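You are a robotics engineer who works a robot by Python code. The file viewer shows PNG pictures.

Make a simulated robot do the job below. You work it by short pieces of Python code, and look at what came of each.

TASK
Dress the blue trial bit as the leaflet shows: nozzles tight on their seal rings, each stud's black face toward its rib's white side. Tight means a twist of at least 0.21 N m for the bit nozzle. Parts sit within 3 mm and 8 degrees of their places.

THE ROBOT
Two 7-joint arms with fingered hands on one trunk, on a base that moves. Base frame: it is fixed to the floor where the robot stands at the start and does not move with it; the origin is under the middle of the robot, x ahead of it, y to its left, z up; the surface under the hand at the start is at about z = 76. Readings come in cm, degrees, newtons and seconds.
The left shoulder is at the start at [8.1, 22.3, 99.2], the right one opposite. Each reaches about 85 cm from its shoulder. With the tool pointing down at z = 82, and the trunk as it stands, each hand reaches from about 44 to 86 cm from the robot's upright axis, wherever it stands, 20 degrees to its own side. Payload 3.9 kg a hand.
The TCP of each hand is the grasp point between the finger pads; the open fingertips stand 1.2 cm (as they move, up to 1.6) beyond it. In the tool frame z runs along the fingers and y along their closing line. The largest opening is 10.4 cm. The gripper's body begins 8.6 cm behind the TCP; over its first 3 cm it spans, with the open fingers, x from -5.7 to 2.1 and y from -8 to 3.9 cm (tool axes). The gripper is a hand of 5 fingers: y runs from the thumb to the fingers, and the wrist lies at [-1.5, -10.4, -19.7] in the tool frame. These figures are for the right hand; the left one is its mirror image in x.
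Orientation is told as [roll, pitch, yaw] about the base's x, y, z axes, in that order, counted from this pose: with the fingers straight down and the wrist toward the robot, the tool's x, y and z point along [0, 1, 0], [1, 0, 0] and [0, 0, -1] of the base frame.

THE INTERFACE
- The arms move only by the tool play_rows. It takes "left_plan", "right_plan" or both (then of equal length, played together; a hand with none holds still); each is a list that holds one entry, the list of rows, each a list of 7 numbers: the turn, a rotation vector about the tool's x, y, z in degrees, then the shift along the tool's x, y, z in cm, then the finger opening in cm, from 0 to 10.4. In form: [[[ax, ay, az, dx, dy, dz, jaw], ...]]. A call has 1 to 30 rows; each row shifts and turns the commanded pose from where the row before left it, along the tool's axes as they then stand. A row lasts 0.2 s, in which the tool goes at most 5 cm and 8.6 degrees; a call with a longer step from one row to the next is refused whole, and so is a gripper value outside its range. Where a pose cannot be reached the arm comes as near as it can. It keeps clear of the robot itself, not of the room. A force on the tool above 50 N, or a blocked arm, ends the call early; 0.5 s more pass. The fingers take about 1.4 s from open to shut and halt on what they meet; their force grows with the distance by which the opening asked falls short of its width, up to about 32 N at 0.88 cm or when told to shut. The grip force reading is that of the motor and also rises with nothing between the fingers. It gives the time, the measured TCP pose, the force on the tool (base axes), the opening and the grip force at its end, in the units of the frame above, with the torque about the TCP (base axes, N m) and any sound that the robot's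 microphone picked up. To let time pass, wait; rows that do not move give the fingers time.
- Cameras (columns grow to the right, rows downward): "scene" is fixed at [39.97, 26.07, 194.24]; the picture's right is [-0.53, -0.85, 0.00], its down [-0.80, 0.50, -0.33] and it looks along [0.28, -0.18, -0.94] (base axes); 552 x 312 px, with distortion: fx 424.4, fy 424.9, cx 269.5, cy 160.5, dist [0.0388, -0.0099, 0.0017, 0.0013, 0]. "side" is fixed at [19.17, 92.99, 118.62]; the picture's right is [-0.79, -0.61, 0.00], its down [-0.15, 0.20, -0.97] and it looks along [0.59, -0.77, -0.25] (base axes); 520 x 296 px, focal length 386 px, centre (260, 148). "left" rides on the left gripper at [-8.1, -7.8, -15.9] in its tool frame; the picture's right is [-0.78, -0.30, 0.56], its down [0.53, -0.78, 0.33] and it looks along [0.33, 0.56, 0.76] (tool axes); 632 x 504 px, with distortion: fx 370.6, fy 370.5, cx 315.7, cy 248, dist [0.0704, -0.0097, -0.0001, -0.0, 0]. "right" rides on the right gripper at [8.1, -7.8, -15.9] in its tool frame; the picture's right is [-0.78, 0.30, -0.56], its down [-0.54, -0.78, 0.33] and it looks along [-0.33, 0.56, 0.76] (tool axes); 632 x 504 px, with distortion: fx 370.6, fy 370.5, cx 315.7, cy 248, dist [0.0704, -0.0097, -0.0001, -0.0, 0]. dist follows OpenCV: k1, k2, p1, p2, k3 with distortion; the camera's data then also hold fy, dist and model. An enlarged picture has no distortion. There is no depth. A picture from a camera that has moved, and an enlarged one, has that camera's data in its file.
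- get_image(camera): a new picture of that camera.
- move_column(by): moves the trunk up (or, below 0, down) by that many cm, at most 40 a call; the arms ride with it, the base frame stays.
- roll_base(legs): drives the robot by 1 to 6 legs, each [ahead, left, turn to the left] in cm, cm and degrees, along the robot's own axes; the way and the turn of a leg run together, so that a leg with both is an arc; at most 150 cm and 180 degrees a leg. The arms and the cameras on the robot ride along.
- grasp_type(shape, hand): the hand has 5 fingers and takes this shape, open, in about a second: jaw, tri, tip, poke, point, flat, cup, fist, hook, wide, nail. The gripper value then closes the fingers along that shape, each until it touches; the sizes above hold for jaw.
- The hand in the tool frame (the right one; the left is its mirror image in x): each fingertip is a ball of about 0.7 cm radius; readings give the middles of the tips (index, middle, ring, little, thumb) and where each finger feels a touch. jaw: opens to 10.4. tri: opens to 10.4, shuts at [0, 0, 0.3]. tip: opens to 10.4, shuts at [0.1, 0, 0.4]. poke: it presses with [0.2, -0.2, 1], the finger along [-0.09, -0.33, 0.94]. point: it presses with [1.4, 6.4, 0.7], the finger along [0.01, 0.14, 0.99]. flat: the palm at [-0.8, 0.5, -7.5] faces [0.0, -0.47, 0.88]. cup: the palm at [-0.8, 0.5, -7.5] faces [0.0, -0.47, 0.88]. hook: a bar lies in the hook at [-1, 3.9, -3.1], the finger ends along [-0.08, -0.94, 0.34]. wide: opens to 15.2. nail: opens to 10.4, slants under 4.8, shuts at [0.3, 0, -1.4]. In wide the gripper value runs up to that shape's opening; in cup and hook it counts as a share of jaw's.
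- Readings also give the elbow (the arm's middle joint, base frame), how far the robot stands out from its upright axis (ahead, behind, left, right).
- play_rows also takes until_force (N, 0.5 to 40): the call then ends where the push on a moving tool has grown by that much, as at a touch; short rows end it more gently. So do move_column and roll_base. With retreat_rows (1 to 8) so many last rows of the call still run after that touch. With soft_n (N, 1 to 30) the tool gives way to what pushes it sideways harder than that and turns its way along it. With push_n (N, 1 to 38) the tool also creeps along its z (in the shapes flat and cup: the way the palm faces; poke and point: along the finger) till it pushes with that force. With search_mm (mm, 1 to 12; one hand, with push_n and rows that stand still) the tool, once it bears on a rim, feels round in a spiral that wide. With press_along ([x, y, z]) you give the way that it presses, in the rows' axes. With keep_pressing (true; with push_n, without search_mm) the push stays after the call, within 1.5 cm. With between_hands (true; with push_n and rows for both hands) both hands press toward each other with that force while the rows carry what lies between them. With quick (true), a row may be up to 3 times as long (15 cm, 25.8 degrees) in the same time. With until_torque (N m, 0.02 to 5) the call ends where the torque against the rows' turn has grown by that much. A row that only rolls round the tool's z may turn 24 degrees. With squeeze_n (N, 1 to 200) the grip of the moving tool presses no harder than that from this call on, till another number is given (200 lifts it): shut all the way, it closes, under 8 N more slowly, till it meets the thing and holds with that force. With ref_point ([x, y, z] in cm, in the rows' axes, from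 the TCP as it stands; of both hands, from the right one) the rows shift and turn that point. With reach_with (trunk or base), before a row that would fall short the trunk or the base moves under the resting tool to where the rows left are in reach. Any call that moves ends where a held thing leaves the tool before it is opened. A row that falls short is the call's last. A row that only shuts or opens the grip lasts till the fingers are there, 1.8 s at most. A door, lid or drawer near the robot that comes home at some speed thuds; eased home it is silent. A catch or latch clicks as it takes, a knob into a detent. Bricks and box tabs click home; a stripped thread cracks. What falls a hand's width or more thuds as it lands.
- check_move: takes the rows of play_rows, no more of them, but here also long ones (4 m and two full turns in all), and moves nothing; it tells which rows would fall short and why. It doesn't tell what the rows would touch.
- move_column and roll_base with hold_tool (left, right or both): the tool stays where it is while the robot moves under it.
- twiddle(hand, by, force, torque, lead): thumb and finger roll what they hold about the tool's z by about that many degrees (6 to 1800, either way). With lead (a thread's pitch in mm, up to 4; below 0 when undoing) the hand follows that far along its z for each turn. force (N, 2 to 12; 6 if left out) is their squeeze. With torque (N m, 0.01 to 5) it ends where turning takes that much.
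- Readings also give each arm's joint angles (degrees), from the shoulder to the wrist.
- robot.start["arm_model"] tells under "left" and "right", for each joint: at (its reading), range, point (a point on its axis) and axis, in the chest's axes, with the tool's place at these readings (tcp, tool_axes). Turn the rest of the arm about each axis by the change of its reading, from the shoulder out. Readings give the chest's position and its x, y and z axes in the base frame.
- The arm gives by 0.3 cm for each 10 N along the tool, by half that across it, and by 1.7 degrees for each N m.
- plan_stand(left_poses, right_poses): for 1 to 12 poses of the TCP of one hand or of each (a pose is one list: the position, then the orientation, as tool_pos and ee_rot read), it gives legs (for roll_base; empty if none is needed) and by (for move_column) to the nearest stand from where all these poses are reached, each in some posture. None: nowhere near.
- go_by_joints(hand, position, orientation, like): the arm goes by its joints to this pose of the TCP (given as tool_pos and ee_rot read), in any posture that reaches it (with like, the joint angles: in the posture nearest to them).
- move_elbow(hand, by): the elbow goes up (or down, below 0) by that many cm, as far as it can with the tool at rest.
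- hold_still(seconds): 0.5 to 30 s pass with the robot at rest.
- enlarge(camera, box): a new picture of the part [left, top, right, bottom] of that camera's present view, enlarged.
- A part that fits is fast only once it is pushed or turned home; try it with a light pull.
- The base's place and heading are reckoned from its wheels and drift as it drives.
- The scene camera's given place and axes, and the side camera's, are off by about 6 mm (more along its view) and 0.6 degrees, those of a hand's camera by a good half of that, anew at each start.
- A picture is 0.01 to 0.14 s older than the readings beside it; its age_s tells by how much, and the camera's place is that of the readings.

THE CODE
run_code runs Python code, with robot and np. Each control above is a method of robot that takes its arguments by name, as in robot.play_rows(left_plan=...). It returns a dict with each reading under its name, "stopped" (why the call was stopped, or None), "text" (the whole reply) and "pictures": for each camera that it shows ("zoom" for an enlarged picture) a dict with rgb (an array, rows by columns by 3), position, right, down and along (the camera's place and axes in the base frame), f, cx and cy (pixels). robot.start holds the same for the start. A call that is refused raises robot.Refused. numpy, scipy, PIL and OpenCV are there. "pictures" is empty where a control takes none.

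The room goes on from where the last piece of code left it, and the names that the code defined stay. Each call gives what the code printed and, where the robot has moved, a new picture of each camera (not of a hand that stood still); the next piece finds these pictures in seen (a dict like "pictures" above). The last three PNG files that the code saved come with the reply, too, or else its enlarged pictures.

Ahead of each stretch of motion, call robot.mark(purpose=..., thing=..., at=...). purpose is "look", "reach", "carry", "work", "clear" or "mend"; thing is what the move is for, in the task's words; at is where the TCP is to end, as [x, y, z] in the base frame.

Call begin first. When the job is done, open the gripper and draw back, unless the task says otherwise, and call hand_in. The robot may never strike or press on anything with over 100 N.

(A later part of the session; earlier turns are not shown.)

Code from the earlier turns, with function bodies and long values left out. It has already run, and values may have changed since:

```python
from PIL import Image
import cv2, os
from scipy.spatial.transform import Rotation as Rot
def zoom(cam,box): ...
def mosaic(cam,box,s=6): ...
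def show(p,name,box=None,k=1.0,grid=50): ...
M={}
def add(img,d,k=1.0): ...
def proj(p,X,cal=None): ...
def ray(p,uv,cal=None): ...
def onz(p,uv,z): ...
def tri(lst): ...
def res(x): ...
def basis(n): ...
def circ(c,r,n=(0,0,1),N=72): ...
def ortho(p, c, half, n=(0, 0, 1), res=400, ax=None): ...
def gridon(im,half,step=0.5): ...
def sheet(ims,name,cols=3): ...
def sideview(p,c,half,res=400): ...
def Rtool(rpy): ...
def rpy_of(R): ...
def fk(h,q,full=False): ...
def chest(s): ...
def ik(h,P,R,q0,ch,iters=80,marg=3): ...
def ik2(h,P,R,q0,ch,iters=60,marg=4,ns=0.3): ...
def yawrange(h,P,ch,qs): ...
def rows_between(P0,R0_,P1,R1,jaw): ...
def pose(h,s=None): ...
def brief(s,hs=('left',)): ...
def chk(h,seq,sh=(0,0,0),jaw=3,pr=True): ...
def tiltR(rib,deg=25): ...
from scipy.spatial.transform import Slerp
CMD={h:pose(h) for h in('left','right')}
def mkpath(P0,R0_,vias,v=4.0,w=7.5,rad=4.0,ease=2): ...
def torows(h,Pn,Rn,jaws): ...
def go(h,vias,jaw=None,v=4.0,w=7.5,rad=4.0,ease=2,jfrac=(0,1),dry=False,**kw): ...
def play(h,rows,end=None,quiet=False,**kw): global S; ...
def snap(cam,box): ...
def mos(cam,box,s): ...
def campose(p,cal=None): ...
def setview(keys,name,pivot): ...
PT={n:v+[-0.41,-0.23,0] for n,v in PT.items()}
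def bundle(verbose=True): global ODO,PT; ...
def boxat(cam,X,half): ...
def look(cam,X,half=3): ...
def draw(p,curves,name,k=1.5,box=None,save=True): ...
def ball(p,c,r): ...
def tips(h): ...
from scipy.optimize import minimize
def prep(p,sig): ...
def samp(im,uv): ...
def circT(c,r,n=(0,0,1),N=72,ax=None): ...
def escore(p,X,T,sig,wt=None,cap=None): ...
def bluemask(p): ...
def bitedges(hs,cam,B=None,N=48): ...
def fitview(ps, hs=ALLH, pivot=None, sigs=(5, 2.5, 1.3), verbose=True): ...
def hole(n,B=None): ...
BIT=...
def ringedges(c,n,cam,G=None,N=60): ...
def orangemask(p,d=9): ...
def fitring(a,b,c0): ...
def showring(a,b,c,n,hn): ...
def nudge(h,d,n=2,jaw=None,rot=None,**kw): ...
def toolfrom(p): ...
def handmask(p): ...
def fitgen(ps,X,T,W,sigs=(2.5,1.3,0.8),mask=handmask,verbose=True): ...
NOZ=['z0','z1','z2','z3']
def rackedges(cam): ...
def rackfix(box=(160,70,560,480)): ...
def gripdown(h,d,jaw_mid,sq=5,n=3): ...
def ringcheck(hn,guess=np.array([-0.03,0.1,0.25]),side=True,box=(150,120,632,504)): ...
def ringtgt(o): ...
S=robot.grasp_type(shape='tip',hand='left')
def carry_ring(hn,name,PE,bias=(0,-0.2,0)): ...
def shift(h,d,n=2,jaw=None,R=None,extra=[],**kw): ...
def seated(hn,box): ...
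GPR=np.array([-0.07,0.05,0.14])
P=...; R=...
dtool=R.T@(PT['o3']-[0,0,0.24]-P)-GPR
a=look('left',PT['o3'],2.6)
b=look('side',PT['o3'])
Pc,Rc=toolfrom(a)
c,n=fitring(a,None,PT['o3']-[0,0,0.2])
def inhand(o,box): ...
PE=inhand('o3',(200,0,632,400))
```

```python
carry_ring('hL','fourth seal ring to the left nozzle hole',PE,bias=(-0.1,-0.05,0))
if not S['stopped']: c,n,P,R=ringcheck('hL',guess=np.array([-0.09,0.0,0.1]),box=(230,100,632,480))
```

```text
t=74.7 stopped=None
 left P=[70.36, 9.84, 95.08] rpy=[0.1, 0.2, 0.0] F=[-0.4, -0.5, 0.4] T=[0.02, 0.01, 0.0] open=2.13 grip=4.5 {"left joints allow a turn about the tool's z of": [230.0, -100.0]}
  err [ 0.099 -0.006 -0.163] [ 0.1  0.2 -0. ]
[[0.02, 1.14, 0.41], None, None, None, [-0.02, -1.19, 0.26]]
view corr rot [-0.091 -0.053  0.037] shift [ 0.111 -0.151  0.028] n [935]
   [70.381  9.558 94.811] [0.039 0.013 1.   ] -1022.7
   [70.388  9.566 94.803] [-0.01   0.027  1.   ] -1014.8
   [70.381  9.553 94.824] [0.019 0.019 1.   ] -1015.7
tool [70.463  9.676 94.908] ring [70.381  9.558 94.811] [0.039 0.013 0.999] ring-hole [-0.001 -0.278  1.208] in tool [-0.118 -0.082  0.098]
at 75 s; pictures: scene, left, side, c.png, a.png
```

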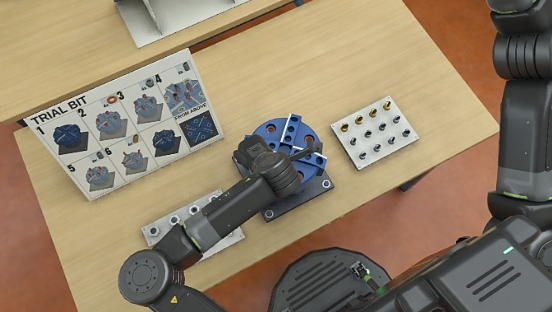

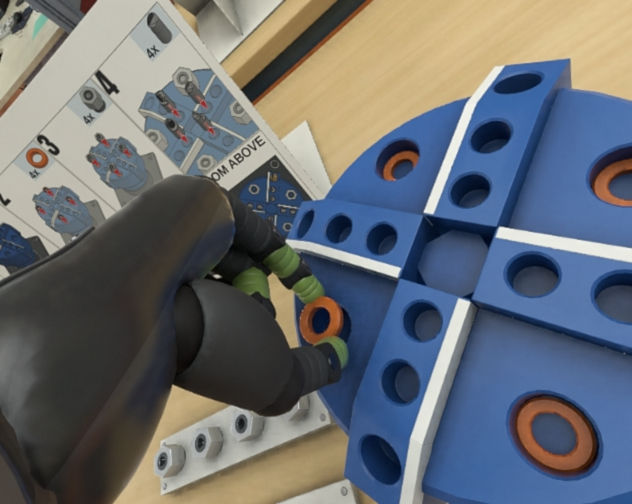

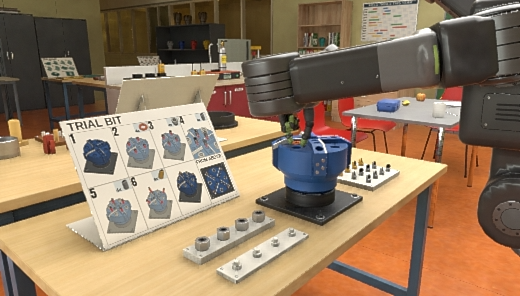

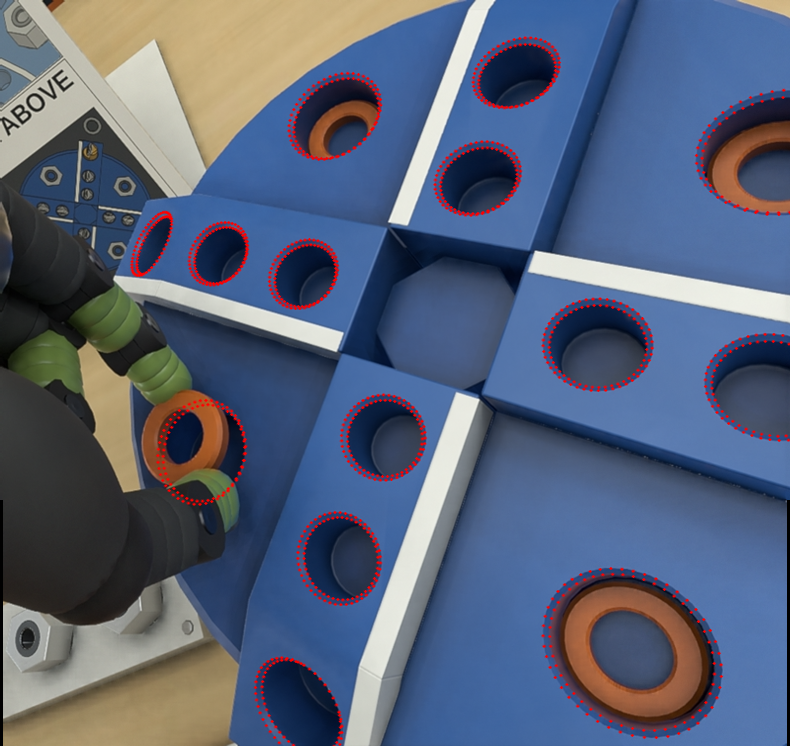

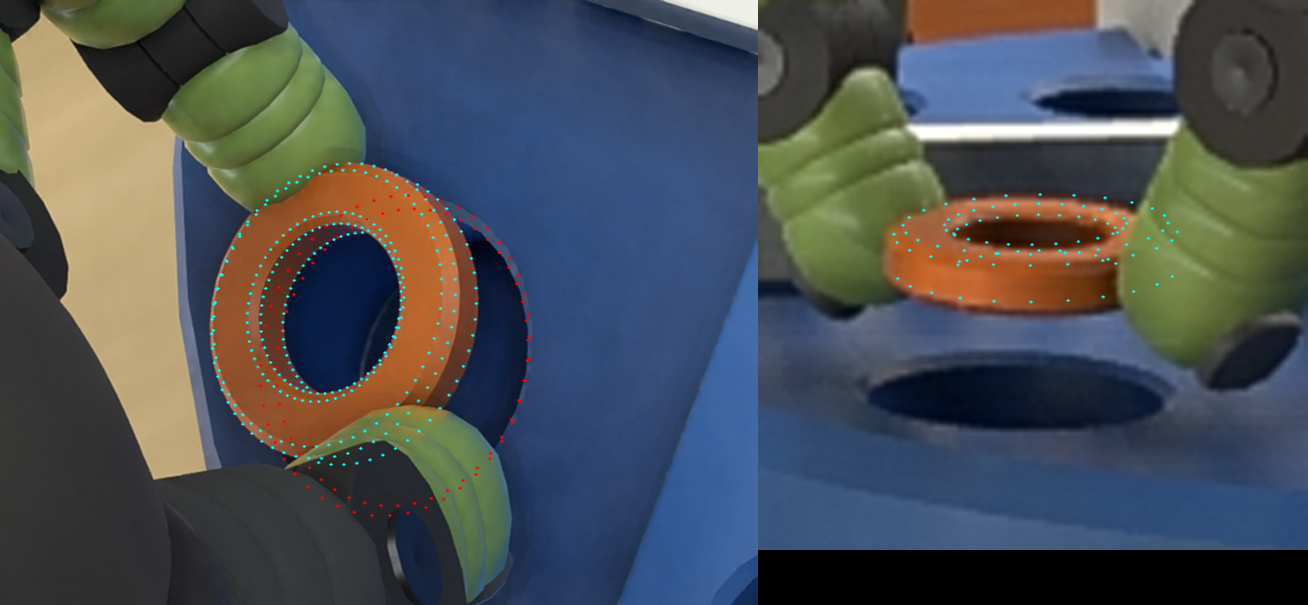

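```python
shift('left',[-0.03,0.245,-0.2])
c,n,P,R=ringcheck('hL',guess=np.array([-0.09,-0.05,0.14]),box=(230,100,632,480))
```

```text
t=75.4 stopped=None
 left P=[70.28, 10.09, 94.89] rpy=[0.1, 0.2, 0.0] F=[0.3, -0.5, -0.5] T=[-0.02, 0.0, -0.06] open=2.13 grip=4.0 {"left joints allow a turn about the tool's z of": [230.0, -100.0]}
view corr rot [-0.055 -0.092  0.012] shift [ 0.13  -0.109 -0.012] n [952]
   [70.221  9.797 94.847] [0.044 0.018 1.   ] -882.1
   [70.311  9.892 94.662] [-0.003  0.031  1.   ] -1003.7
   [70.454 10.042 94.373] [-0.014 -0.002  1.   ] -808.5
tool [70.382 10.001 94.769] ring [70.311  9.892 94.662] [-0.003  0.031  1.   ] ring-hole [-0.07   0.056  1.059] in tool [-0.109 -0.07   0.107]
at 75 s; pictures: scene, left, side, c.png, a.png
```

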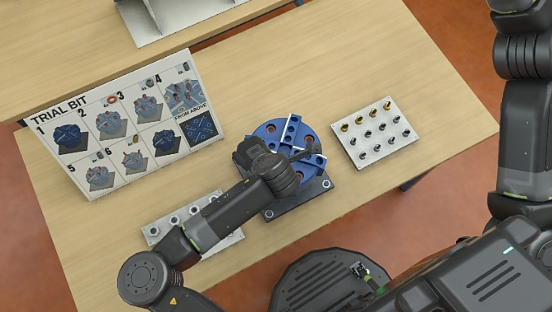

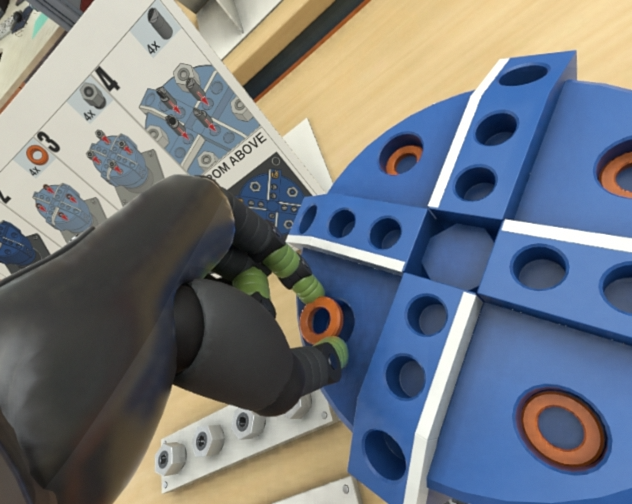

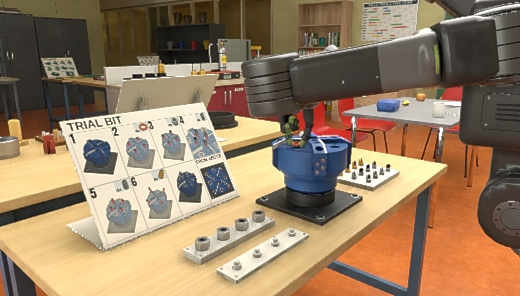

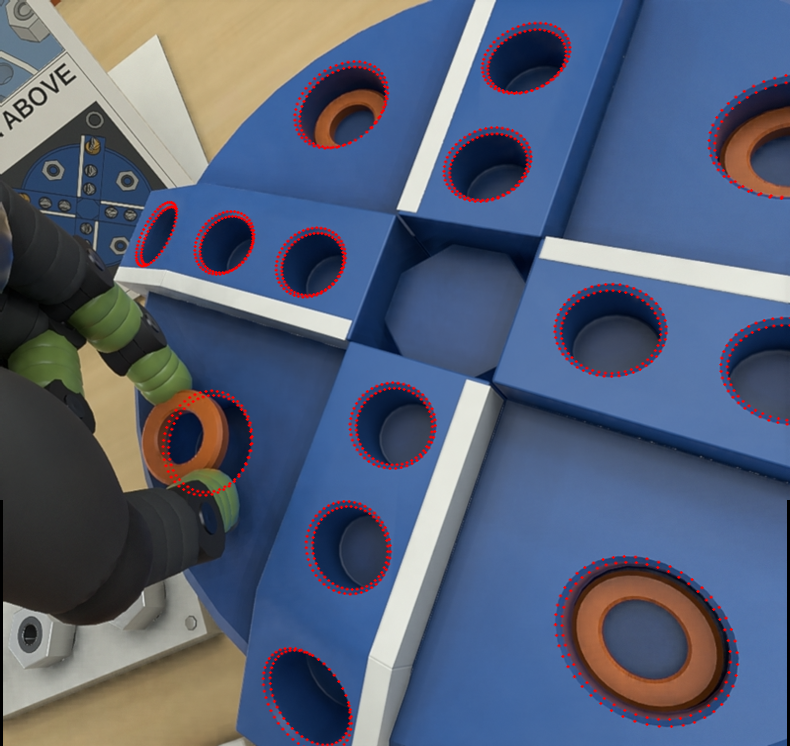

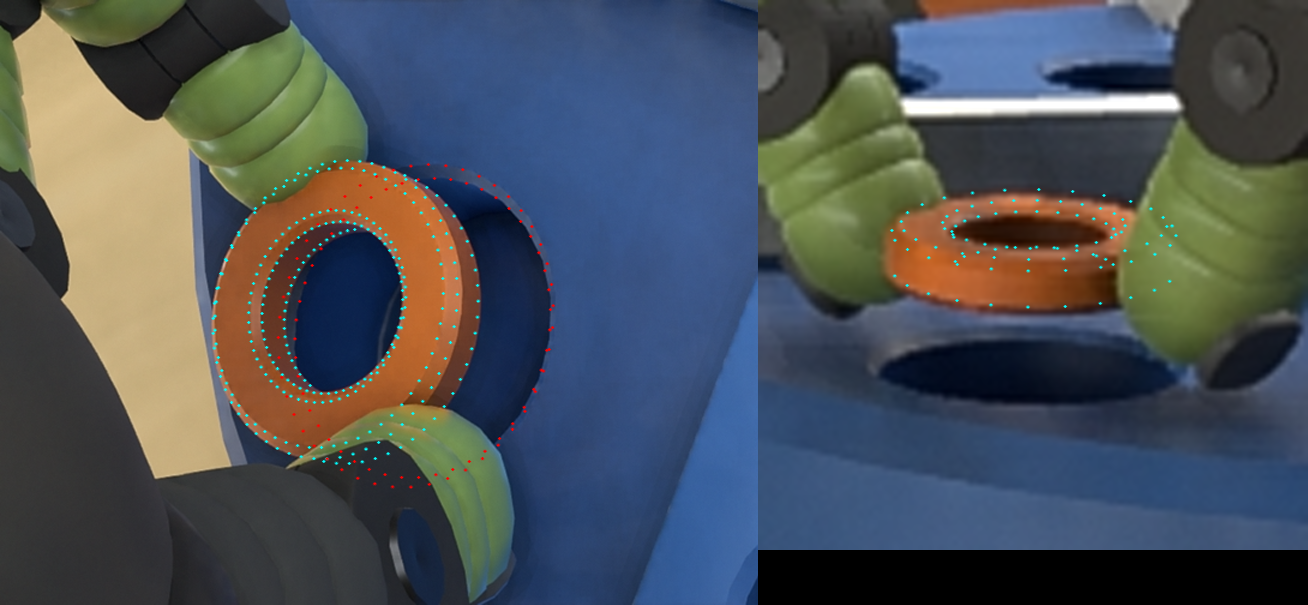

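```python
shift('left',[0.04,-0.06,-0.06],n=1,extra=[[0,0,0,0,0,0,0],[0,0,0,0,0,0,3.3]])
P,R=seated('hL',(230,100,632,480))
def hexedges(c,yaw,af=2.74,n=np.array([0,0,1.]),N=8):
    a0=np.array([np.cos(np.radians(yaw)),np.sin(np.radians(yaw)),0]); a0-=n*(a0@n); a0/=np.linalg.norm(a0); b0=np.cross(n,a0); X=[];T=[];Nn=[]
    for k in range(6):
        u=np.cos(k*np.pi/3)*a0+np.sin(k*np.pi/3)*b0; t=np.cross(n,u)
        for s_ in np.linspace(-0.42,0.42,N): X.append(c+u*af/2+t*s_*af/np.sqrt(3)); T.append(t); Nn.append(u)
    return np.array(X),np.array(T),np.array(Nn)
HEX={}
for z in NOZ:
    best=max(((sum(escore(M[k],*hexedges(PT[z],y,af)[:2],1.5) for k in('l_rk','l_rk2')),y,af) for y in np.arange(-30,30,0.5) for af in(2.66,2.7,2.74,2.78)))
    HEX[z]=best[1]; print(z,best)
```

```text
t=77.3 stopped=None
 left P=[70.41, 10.02, 94.87] rpy=[0.1, 0.2, 0.0] F=[0.4, 0.3, -0.4] T=[0.0, 0.04, 0.01] open=3.11 grip=0.1 {"left joints allow a turn about the tool's z of": [230.0, -100.0]}
view corr rot [-0.006  0.021 -0.055] shift [-0.003 -0.056 -0.064] n [951]
   [70.502  9.978 92.142] [0.016 0.023 1.   ] -495.9
   [70.48   9.955 92.192] [0.015 0.028 1.   ] -496.8
   [70.498  9.98  92.145] [0.012 0.024 1.   ] -496.8
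ring in hole [ 0.099  0.119 -1.411] [0.015 0.028 0.999]
z0 (np.float64(368.2418685692504), np.float64(17.5), 2.7)
z1 (np.float64(312.9262191821055), np.float64(1.0), 2.78)
z2 (np.float64(271.4591294996613), np.float64(-16.0), 2.78)
z3 (np.float64(235.92495115063815), np.float64(26.5), 2.78)
at 77 s; pictures: scene, left, side, a.png
```

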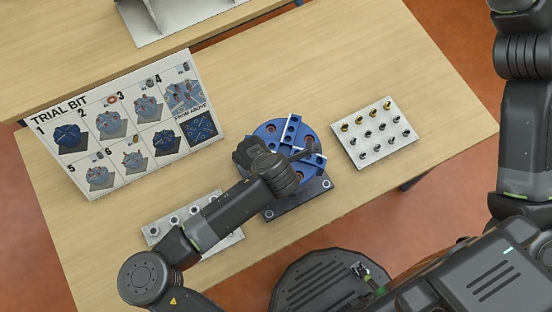

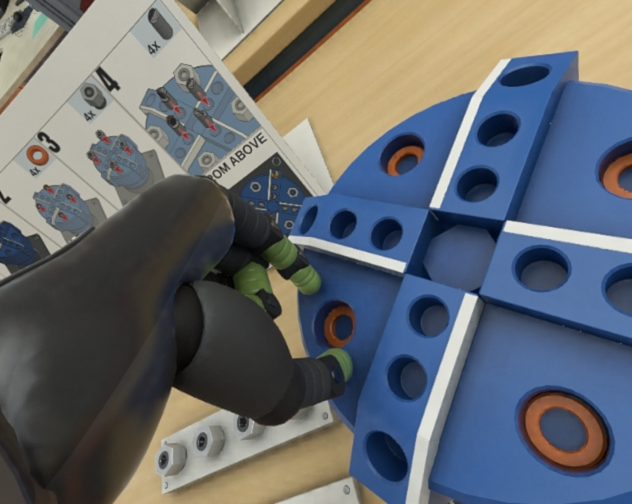

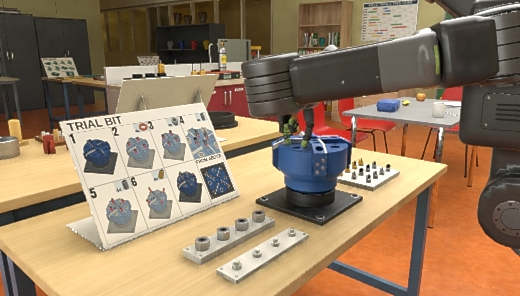

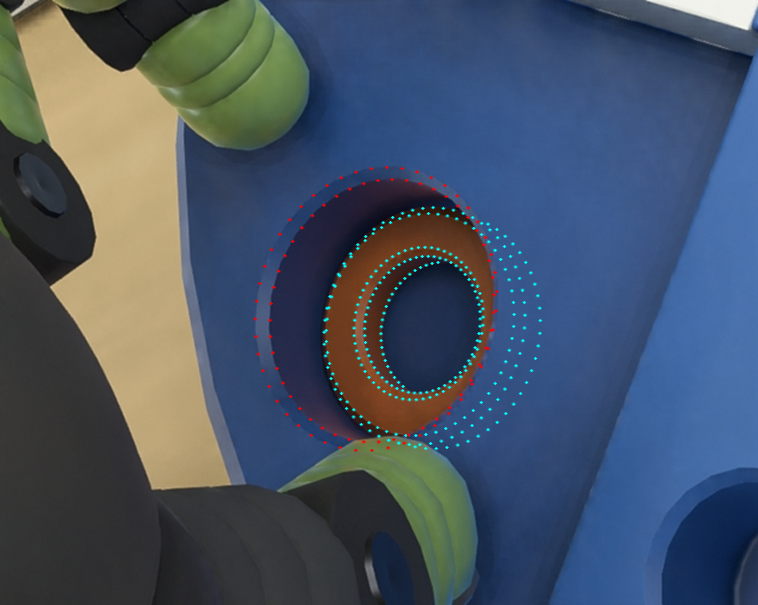

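```python
ps=dict(robot.start['pictures']['scene'],cam='scene'); pd=dict(robot.start['pictures']['side'],cam='side')
print('leaflet',onz(ps,(92,201),76.2),onz(ps,(223,151),76.2),tri([(ps,(189,48)),(pd,(198,104))]))
GPN=np.array([-0.08,0.0,0.17])   # point of the pinch that goes on the nozzle's axis
def noztgt(z):
    Rz=Rtool([0,0,HEX[z]]); return PT[z]+[0,0,-0.85]-Rz@GPN,Rz
tgt,Rz=noztgt('z0')
robot.mark(purpose='reach',thing='first nozzle',at=[float(x) for x in tgt])
go('left',[(P+[0,0,4],0),([71.5,21,97],Rtool([0,0,8])),(tgt+[0,0,8],Rz),(tgt+[0,0,2.6],Rz)],jaw=4.0,v=3.6,rad=4,squeeze_n=200)
if not S['stopped']:
    P,R,v=rackfix((150,150,632,504)); print('nozzle in tool',R.T@(PT['z0']-P),S['left_fingertips'])
```

```text
leaflet [90.921 53.319 76.2  ] [84.8   14.068 76.2  ] [104.521  10.702 101.853]
t=79.9 stopped=None
 left P=[72.26, 23.66, 81.63] rpy=[-0.3, 0.1, 17.3] F=[0.1, -0.4, 0.2] T=[0.01, 0.01, 0.0] open=3.68 grip=0.0 {"left joints allow a turn about the tool's z of": [60.0, -100.0]}
  err [ 0.106  0.007 -0.007] [-0.316  0.006 -0.2  ]
view corr rot [ 0.002  0.002 -0.003] shift [-0.038 -0.002 -0.001] n [94]
tool [72.107 23.514 81.627] [-0.285  0.088 17.419]
nozzle in tool [0.049 0.089 1.909] [[-0.01, 2.6, 0.43], [0.87, -0.42, -4.71], [2.45, -0.67, -5.51], [3.57, -0.83, -6.18], [0.03, -2.74, 0.33]]
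at 80 s; pictures: scene, left, side, a.png
```

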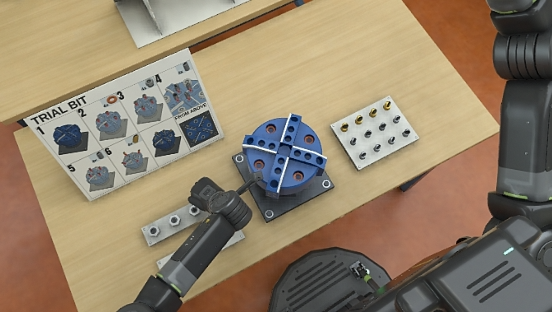

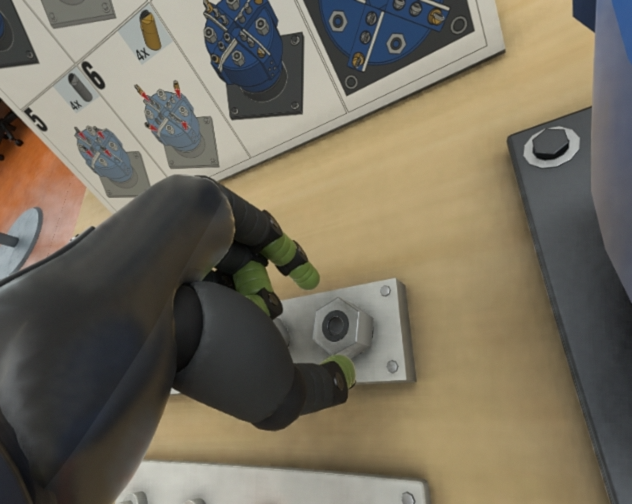

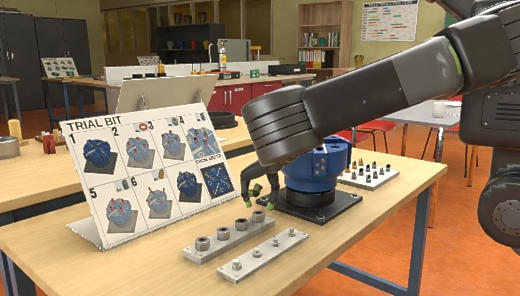

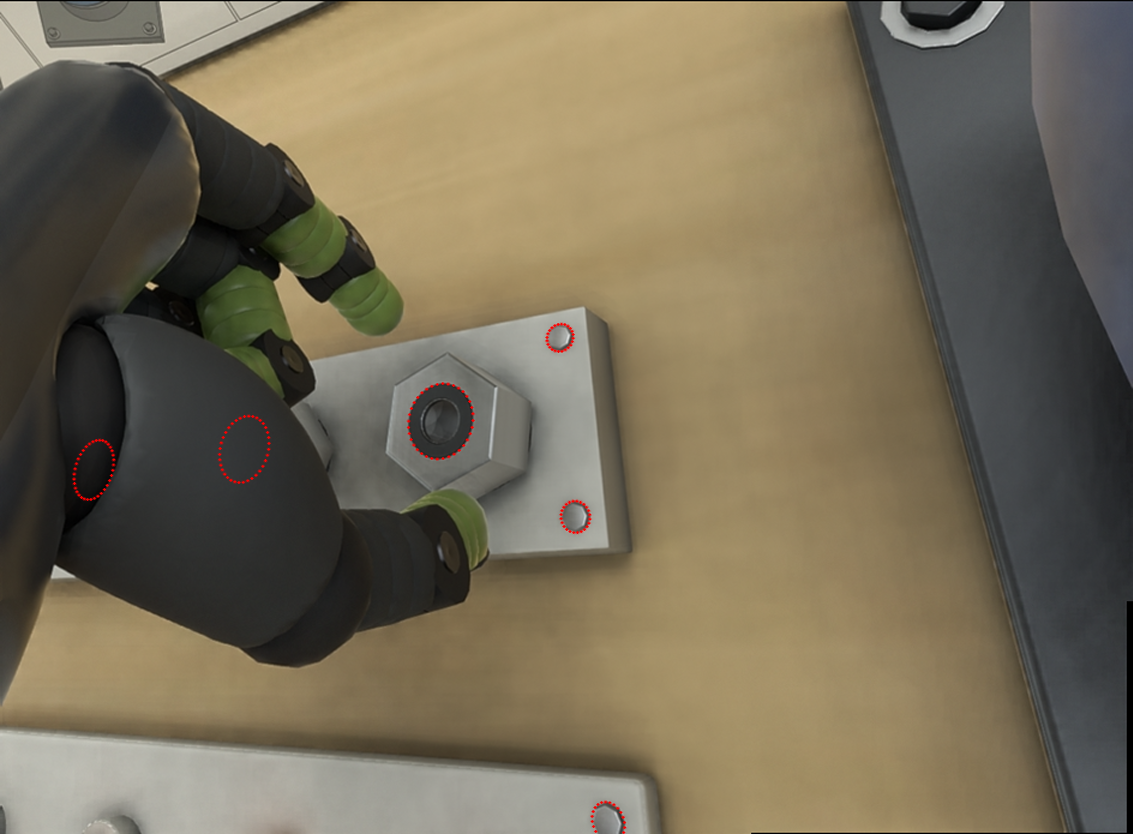

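```python
Rc,tc=campose(v); print('cam',tc)
a=look('scene',tc,7); b=look('side',tc,6)
rim=circ(np.r_[BIT['c'],93.3],10.3,N=120)
axs=np.array([tc+Rc[:,i]*s_ for i in range(3) for s_ in np.linspace(-2,2,9)])
draw(a,[(rim,(255,255,0)),(axs,(255,0,0))],'a',2); draw(b,[(rim,(255,255,0)),(axs,(255,0,0))],'b',2)
pr=seen['right'] if 'right' in seen else robot.get_image(camera='right')['pictures']['right']
tr=np.array(pr['position']); c_=look('side',tr,6); show(c_,'c',k=1.5,grid=0)
```

```text
cam [67.149 13.555 97.481]
at 80 s; pictures: a.png, b.png, c.png
```

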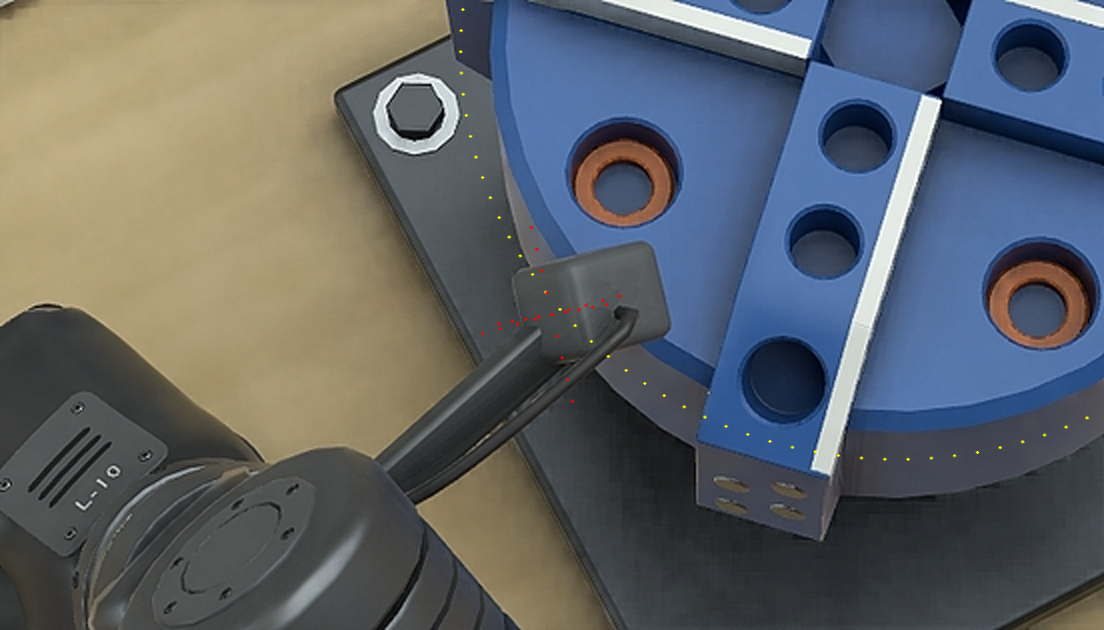

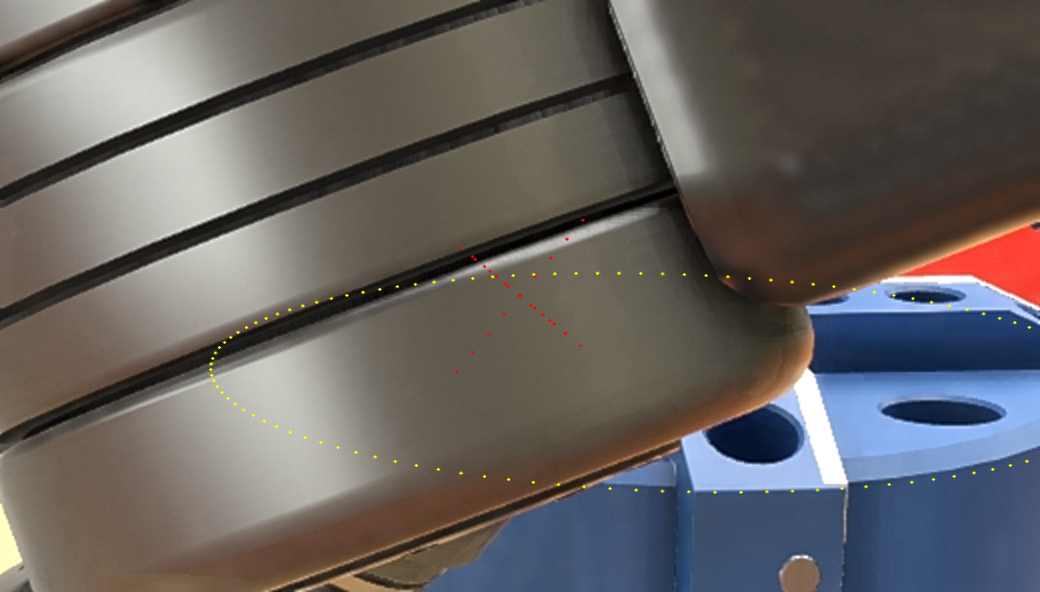

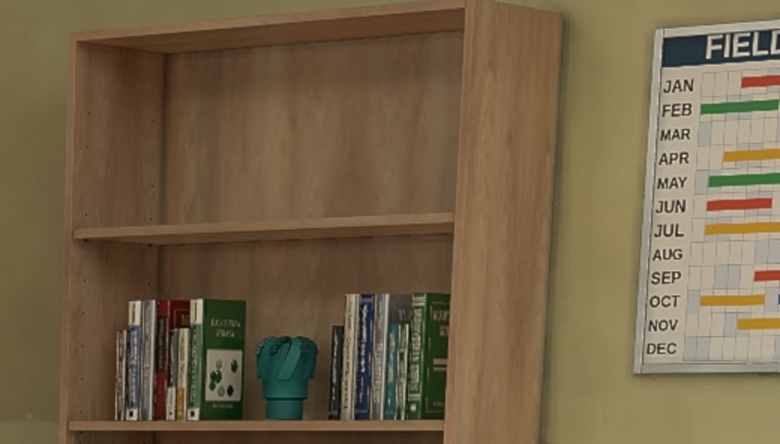

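```python
dtool=R.T@(PT['z0']+[0,0,-0.85]-P)-GPN
gripdown('left',dtool,3.0,sq=10)
PE=(P+R@dtool,R)
a=look('left',PT['z0']-[0,0,1],3); b=look('side',PT['z0']); show(a,'a',grid=0); show(b,'b',k=1.5,grid=0)
```

```text
t=82.6 stopped=None
 left P=[72.18, 23.69, 79.05] rpy=[-0.3, 0.0, 17.3] F=[0.8, 0.2, 0.3] T=[0.01, 0.0, -0.03] open=2.17 grip=10.4 {"left joints allow a turn about the tool's z of": [60.0, -100.0]}
[0.03, 1.66, 0.44] [0.0, -1.93, 0.25] [[-0.01, 1.29, 0.4], None, None, None, [0.0, -1.51, 0.33]]
at 83 s; pictures: scene, left, side, a.png, b.png
```

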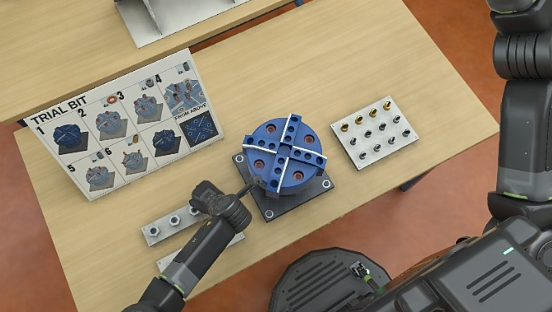

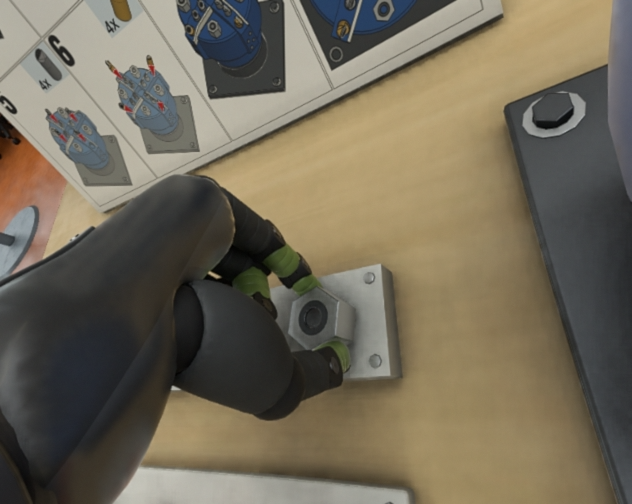

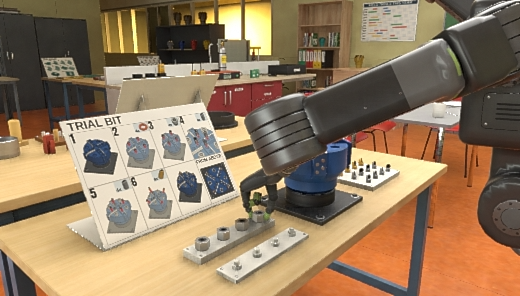

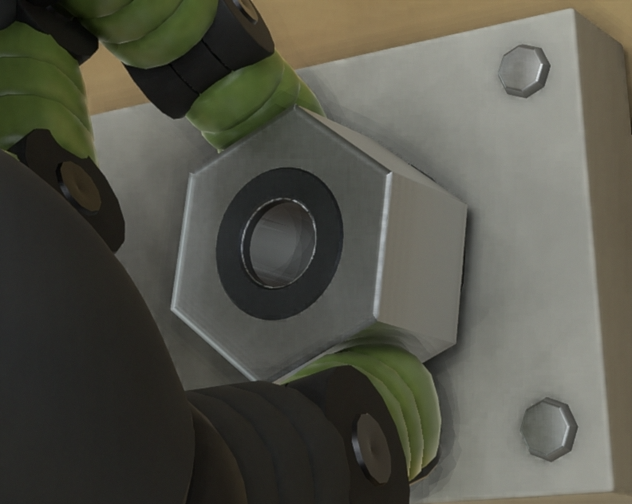

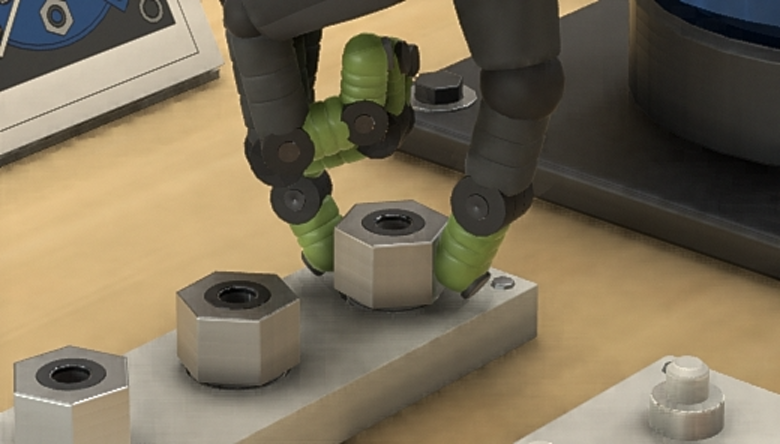

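```python
def carry_noz(hn,name,PE,zh,bias=(0,0,0),yaw=0):
    hc=hole(hn)[0]; Rp=Rtool([0,0,yaw]); tgt=np.r_[hc[:2],zh]-Rp@np.array([GPN[0],GPN[1],0])+bias
    robot.mark(purpose='carry',thing=name,at=[float(tgt[0]),float(tgt[1]),95.2])
    P,R=PE; CMD['left']=PE
    Pn1,Rn1=mkpath(P,R,[(P+[0,0,1.8],R)],v=0.7,ease=0)
    mid=np.array([72,19.5 if hn!='hL' else 20,100.]); Rm=Slerp([0,1],Rot.from_matrix([R,Rp]))(0.7).as_matrix()
    Pn2,Rn2=mkpath(Pn1[-1],Rn1[-1],[(P+[0,0,6],R),(mid,Rm),(np.r_[tgt[:2],100],Rp),(tgt,Rp)],v=3.8,rad=3,ease=2)
    Pn=np.r_[Pn1,Pn2]; Rn=np.r_[Rn1,Rn2]
    rows,end=torows('left',Pn,Rn,[0]*len(Pn))
    play('left',rows,end); print(S.get('left_touch'))
carry_noz('hF','first nozzle to the far hole',PE,97.2)
v=mos('left',(230,235,632,504),2); dv=fitview(v,sigs=(3,1.5,0.9)); P,R=toolfrom(v); CMD['left']=(P,R); print(P,rpy_of(R))
a=look('left',P-[0,0,1],3.2); a['pivot']=v['pivot']; a['dv']=v['dv']; b=look('side',P-[0,0,1])
show(a,'a',k=1.5); sheet([gridon(sideview(b,P-[0,0,0.8],2.5,800),2.5)],'b',1)
```

```text
t=86.2 stopped=None
 left P=[77.26, 2.26, 97.55] rpy=[0.1, -0.1, 0.2] F=[0.4, -0.4, -1.3] T=[-0.03, 0.0, -0.02] open=2.36 grip=9.7 {"left joints allow a turn about the tool's z of": [140.0, -100.0]}
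  err [ 0.094 -0.026  0.35 ] [ 0.1 -0.1  0.2]
[[-0.08, 1.16, 0.42], None, None, None, [0.1, -1.6, 0.28]]
view corr rot [0.07  0.004 0.106] shift [0.145 0.054 0.018] n [471]
[77.188  2.219 97.437] [ 0.119 -0.011  0.262]
at 86 s; pictures: scene, left, side, a.png, b.png
```

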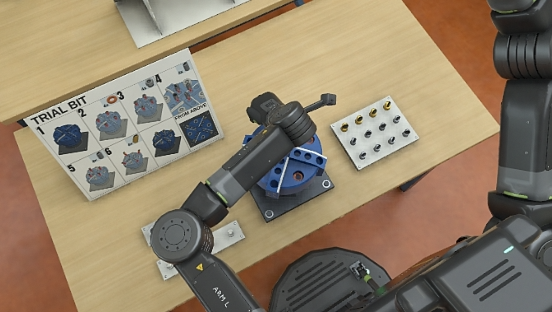

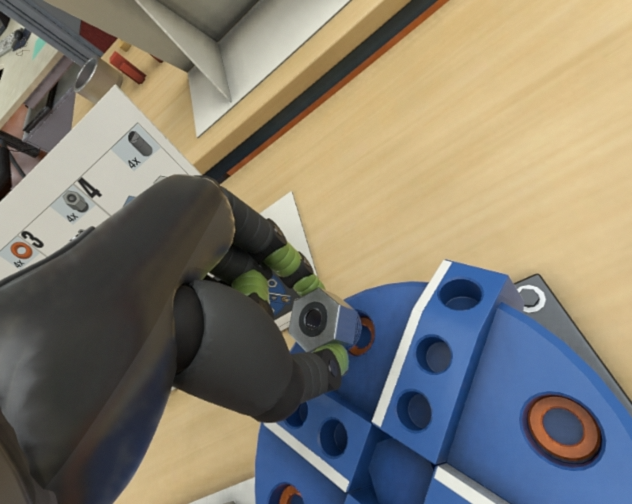

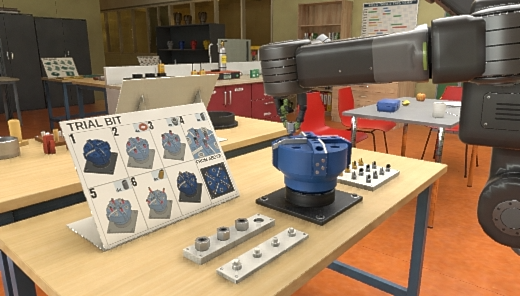

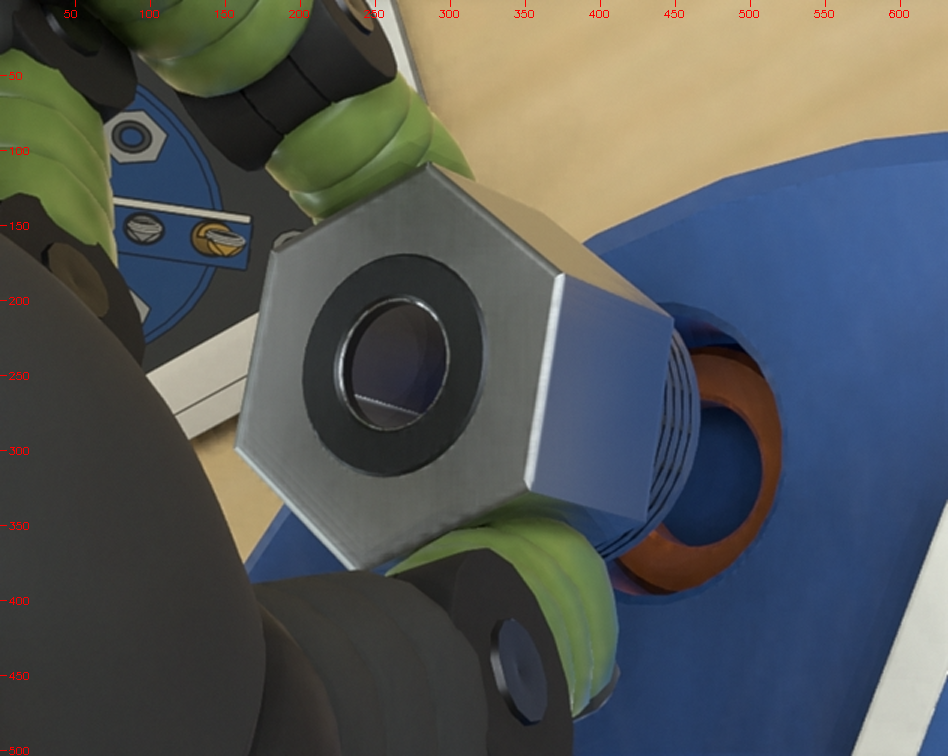

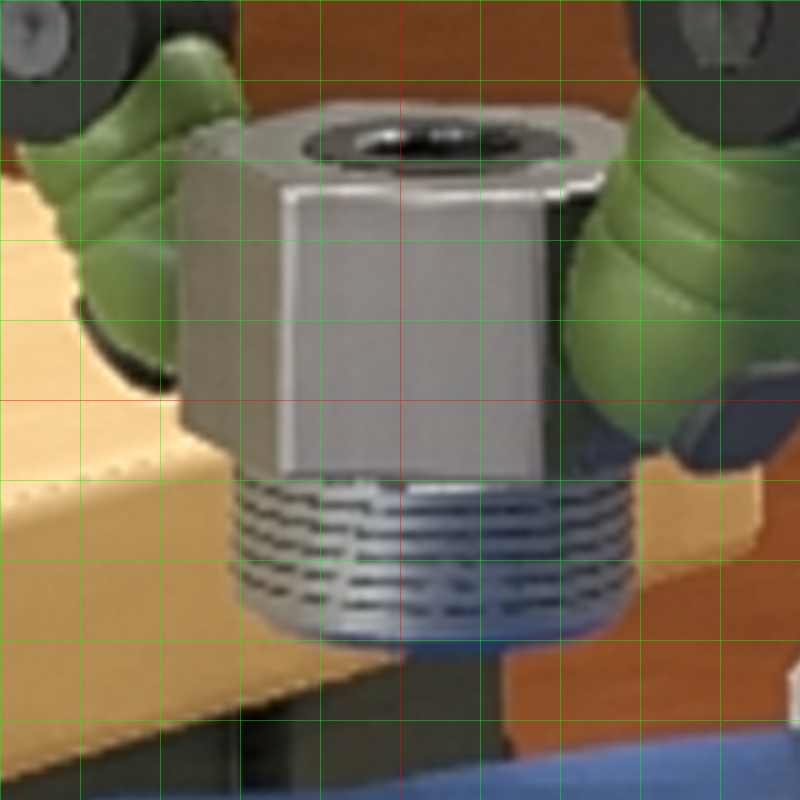

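```python
def greenmask(p):
    if '_gm' not in p:
        im=p['rgb'].astype(int); g=((im[...,1]>im[...,0]*1.08)&(im[...,1]>im[...,2]*1.3)).astype(np.uint8)
        p['_gm']=(1-cv2.dilate(g,np.ones((5,5),np.uint8))).astype(np.float32)
    return p['_gm']
NZ=dict(af=2.76,h=1.77,ra=0.865,rs=1.25,L=2.9)
def nozedges(c,n,yaw,cam,side=False):
    n=n/np.linalg.norm(n); v=cam-c; v/=np.linalg.norm(v); E=[]
    X,T,_=circT(c,NZ['ra'],n,48); E.append((X,T,np.ones(48)*(0.5 if side else 1)))
    X,T,Nn=hexedges(c-n*0.03,yaw,NZ['af'],n,10); E.append((X,T,np.ones(60)*0.7))
    X,T,Nn=hexedges(c-n*NZ['h'],yaw,NZ['af'],n,10); E.append((X,T,(Nn@v>0.08)*1.0))
    X0,_,Nn=hexedges(c,yaw,NZ['af'],n,1); 
    for k in range(6):
        u=Nn[k]+Nn[(k+1)%6]; u/=np.linalg.norm(u); vis=max(Nn[k]@v,Nn[(k+1)%6]@v)>0.05
        X=c+u*NZ['af']/np.sqrt(3)-np.outer(np.linspace(0.15,1.6,10),n); E.append((X,np.tile(n,(10,1)),np.ones(10)*vis))
    if side:
        u=np.cross(n,v); u/=np.linalg.norm(u)
        for s_ in(-1,1):
            X=c+s_*u*NZ['rs']-np.outer(np.linspace(2.05,2.65,8),n); E.append((X,np.tile(n,(8,1)),np.ones(8)))
    return [np.concatenate(e) for e in zip(*E)]
def fitnoz(a,b,c0,yaw0,tiltw=0.1,dds=(-0.25,0,0.25)):
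    best=None; v=c0-campose(a)[1]; v/=np.linalg.norm(v)
    for dd in dds:
        x=np.r_[v*dd*10,0,0,0]
        un=lambda x:(c0+x[:3]*0.1,np.array([x[3]*0.04,x[4]*0.04,1]),yaw0+x[5]*3)
        for sig in(7,3,1.4):
            c,n,y=un(x); Wk=[]
            for p in (a,b):
                if p is None: Wk.append(None); continue
                X,T,W=nozedges(c,n,y,campose(p)[1],p is b); Wk.append(W*samp(greenmask(p),proj(p,X)))
            def f(x):
                c,n,y=un(x)
                X,T,W=nozedges(c,n,y,campose(a)[1]); s=escore(a,X,T,sig,Wk[0])
                if b is not None:
                    X,T,W=nozedges(c,n,y,campose(b)[1],True); s+=escore(b,X,T,0.9 if sig<5 else 1.8,Wk[1])
                return -s+0.1*(x**2).sum()+tiltw*(x[3:5]**2).sum()
            r=minimize(f,x,method='BFGS',options=dict(eps=0.02,maxiter=60)); x=r.x
        c,n,y=un(x); print('  ',c,n,round(y,1),round(r.fun,1))
        if best is None or r.fun<best[0]: best=(r.fun,c,n/np.linalg.norm(n),y)
    return best[1:]
def shownoz(a,b,c,n,y,hn=None):
    X,T,W=nozedges(c,n,y,campose(a)[1]); cur=[(X[W>0],(0,255,255))]
    if hn: X2,_,W2=bitedges([hn],campose(a)[1]); cur.append((X2[W2>0],(255,0,0)))
    ims=[draw(a,cur,'a',1.2,save=False)]
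    if b is not None:
        X,T,W=nozedges(c,n,y,campose(b)[1],True); u=proj(b,c); ims.append(draw(b,[(X[W>0],(0,255,255))],'b',5,box=[u[0]-55,u[1]-30,u[0]+55,u[1]+90],save=False))
    Image.fromarray(np.hstack([np.pad(i,((0,max(j.shape[0] for j in ims)-i.shape[0]),(0,0),(0,0))) for i in ims])).save('a.png')
c0=onz(a,(393/1.5,364/1.5),98.2); print(c0)
c,n,y=fitnoz(a,b,c0,0); shownoz(a,b,c,n,y,'hF')
print('top',c,n,y,'in tool',R.T@(c-P),'stem tip - hole',c-n*2.9-hole('hF')[0])
```

```text
[76.986  2.034 98.2  ]
   [76.996  2.033 98.187] [-0.033  0.009  1.   ] -4.4 -744.4
   [77.001  2.032 98.182] [-0.03   0.008  1.   ] -4.4 -742.0
   [77.01   2.059 98.184] [-0.019  0.028  1.   ] -4.4 -736.2
top [76.996  2.033 98.187] [-0.033  0.009  0.999] -4.370539064404529 in tool [-0.183 -0.192 -0.751] stem tip - hole [-0.073 -0.198  1.685]
at 86 s; pictures: a.png
```

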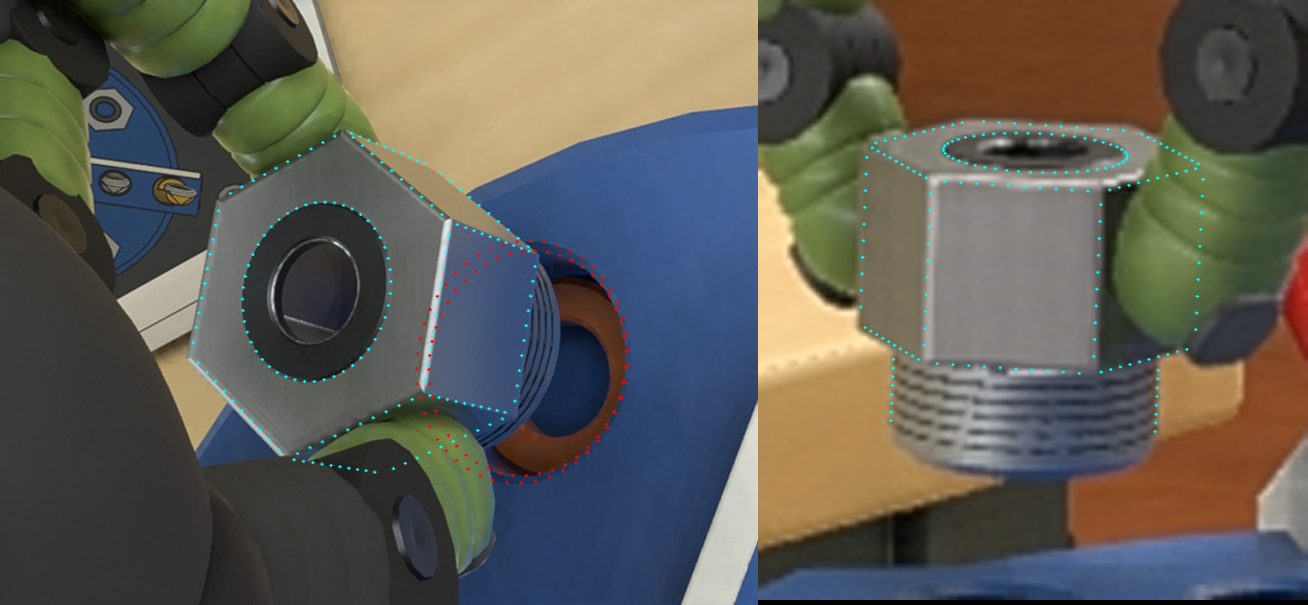

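```python
def align(n,m=np.array([0,0,1.])):
    ax=np.cross(n,m); s_=np.linalg.norm(ax); return Rot.from_rotvec(ax/max(s_,1e-9)*np.arcsin(min(1,s_))).as_matrix()
def aim_noz(hn,c,n,P,R,above=0.1):
    D=align(n); tip=c-n*NZ['L']; R2=D@R; P2=hole(hn)[0]+[0,0,above]-D@(tip-P); return P2,R2
P2,R2=aim_noz('hF',c,n,P,R); CMD['left']=(P,R)
go('left',[(P2+[0,0,0.5],R2),(P2,R2)],v=0.8,w=1.5,rad=0.4,ease=1,until_force=5)
def nozcheck(hn,intool,yaw,box,side=True,tiltw=0.1):
    v=mos('left',box,2); dv=fitview(v,sigs=(3,1.5,0.9)); P,R=toolfrom(v); CMD['left']=(P,R)
    a=look('left',P-[0,0,0.7],3.2); a['pivot']=v['pivot']; a['dv']=v['dv']; b=look('side',P-[0,0,0.5]) if side else None
    c,n,y=fitnoz(a,b,P+R@intool,yaw,tiltw); shownoz(a,b,c,n,y,hn)
    print('tool',P,rpy_of(R),'top',c,n,round(y,1),'in tool',R.T@(c-P),'stem tip - hole',c-n*2.9-hole(hn)[0]); return c,n,y,P,R
c,n,y,P,R=nozcheck('hF',R.T@(c-P),y,(230,235,632,504))
```

```text
t=88.2 stopped=None
 left P=[77.37, 2.45, 95.68] rpy=[0.8, 1.9, 0.3] F=[-0.1, 0.4, -1.1] T=[0.01, -0.04, -0.01] open=2.4 grip=10.0 {"left joints allow a turn about the tool's z of": [130.0, -90.0]}
  err [ 0.038  0.052 -0.169] [0.179 0.017 0.024]
view corr rot [-0.074 -0.161 -0.149] shift [ 0.113 -0.196 -0.109] n [450]
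   [77.179  2.227 96.383] [ 0.025 -0.01   1.   ] -1.3 -721.8
   [77.172  2.23  96.402] [-0.    -0.016  1.   ] -2.3 -745.4
   [77.189  2.258 96.399] [0.025 0.01  1.   ] -2.1 -754.3
tool [77.321  2.408 95.647] [0.743 1.808 0.227] top [77.189  2.258 96.399] [0.025 0.01  1.   ] -2.1 in tool [-0.14  -0.157 -0.749] stem tip - hole [-0.051  0.023 -0.103]
at 88 s; pictures: scene, left, side, a.png
```

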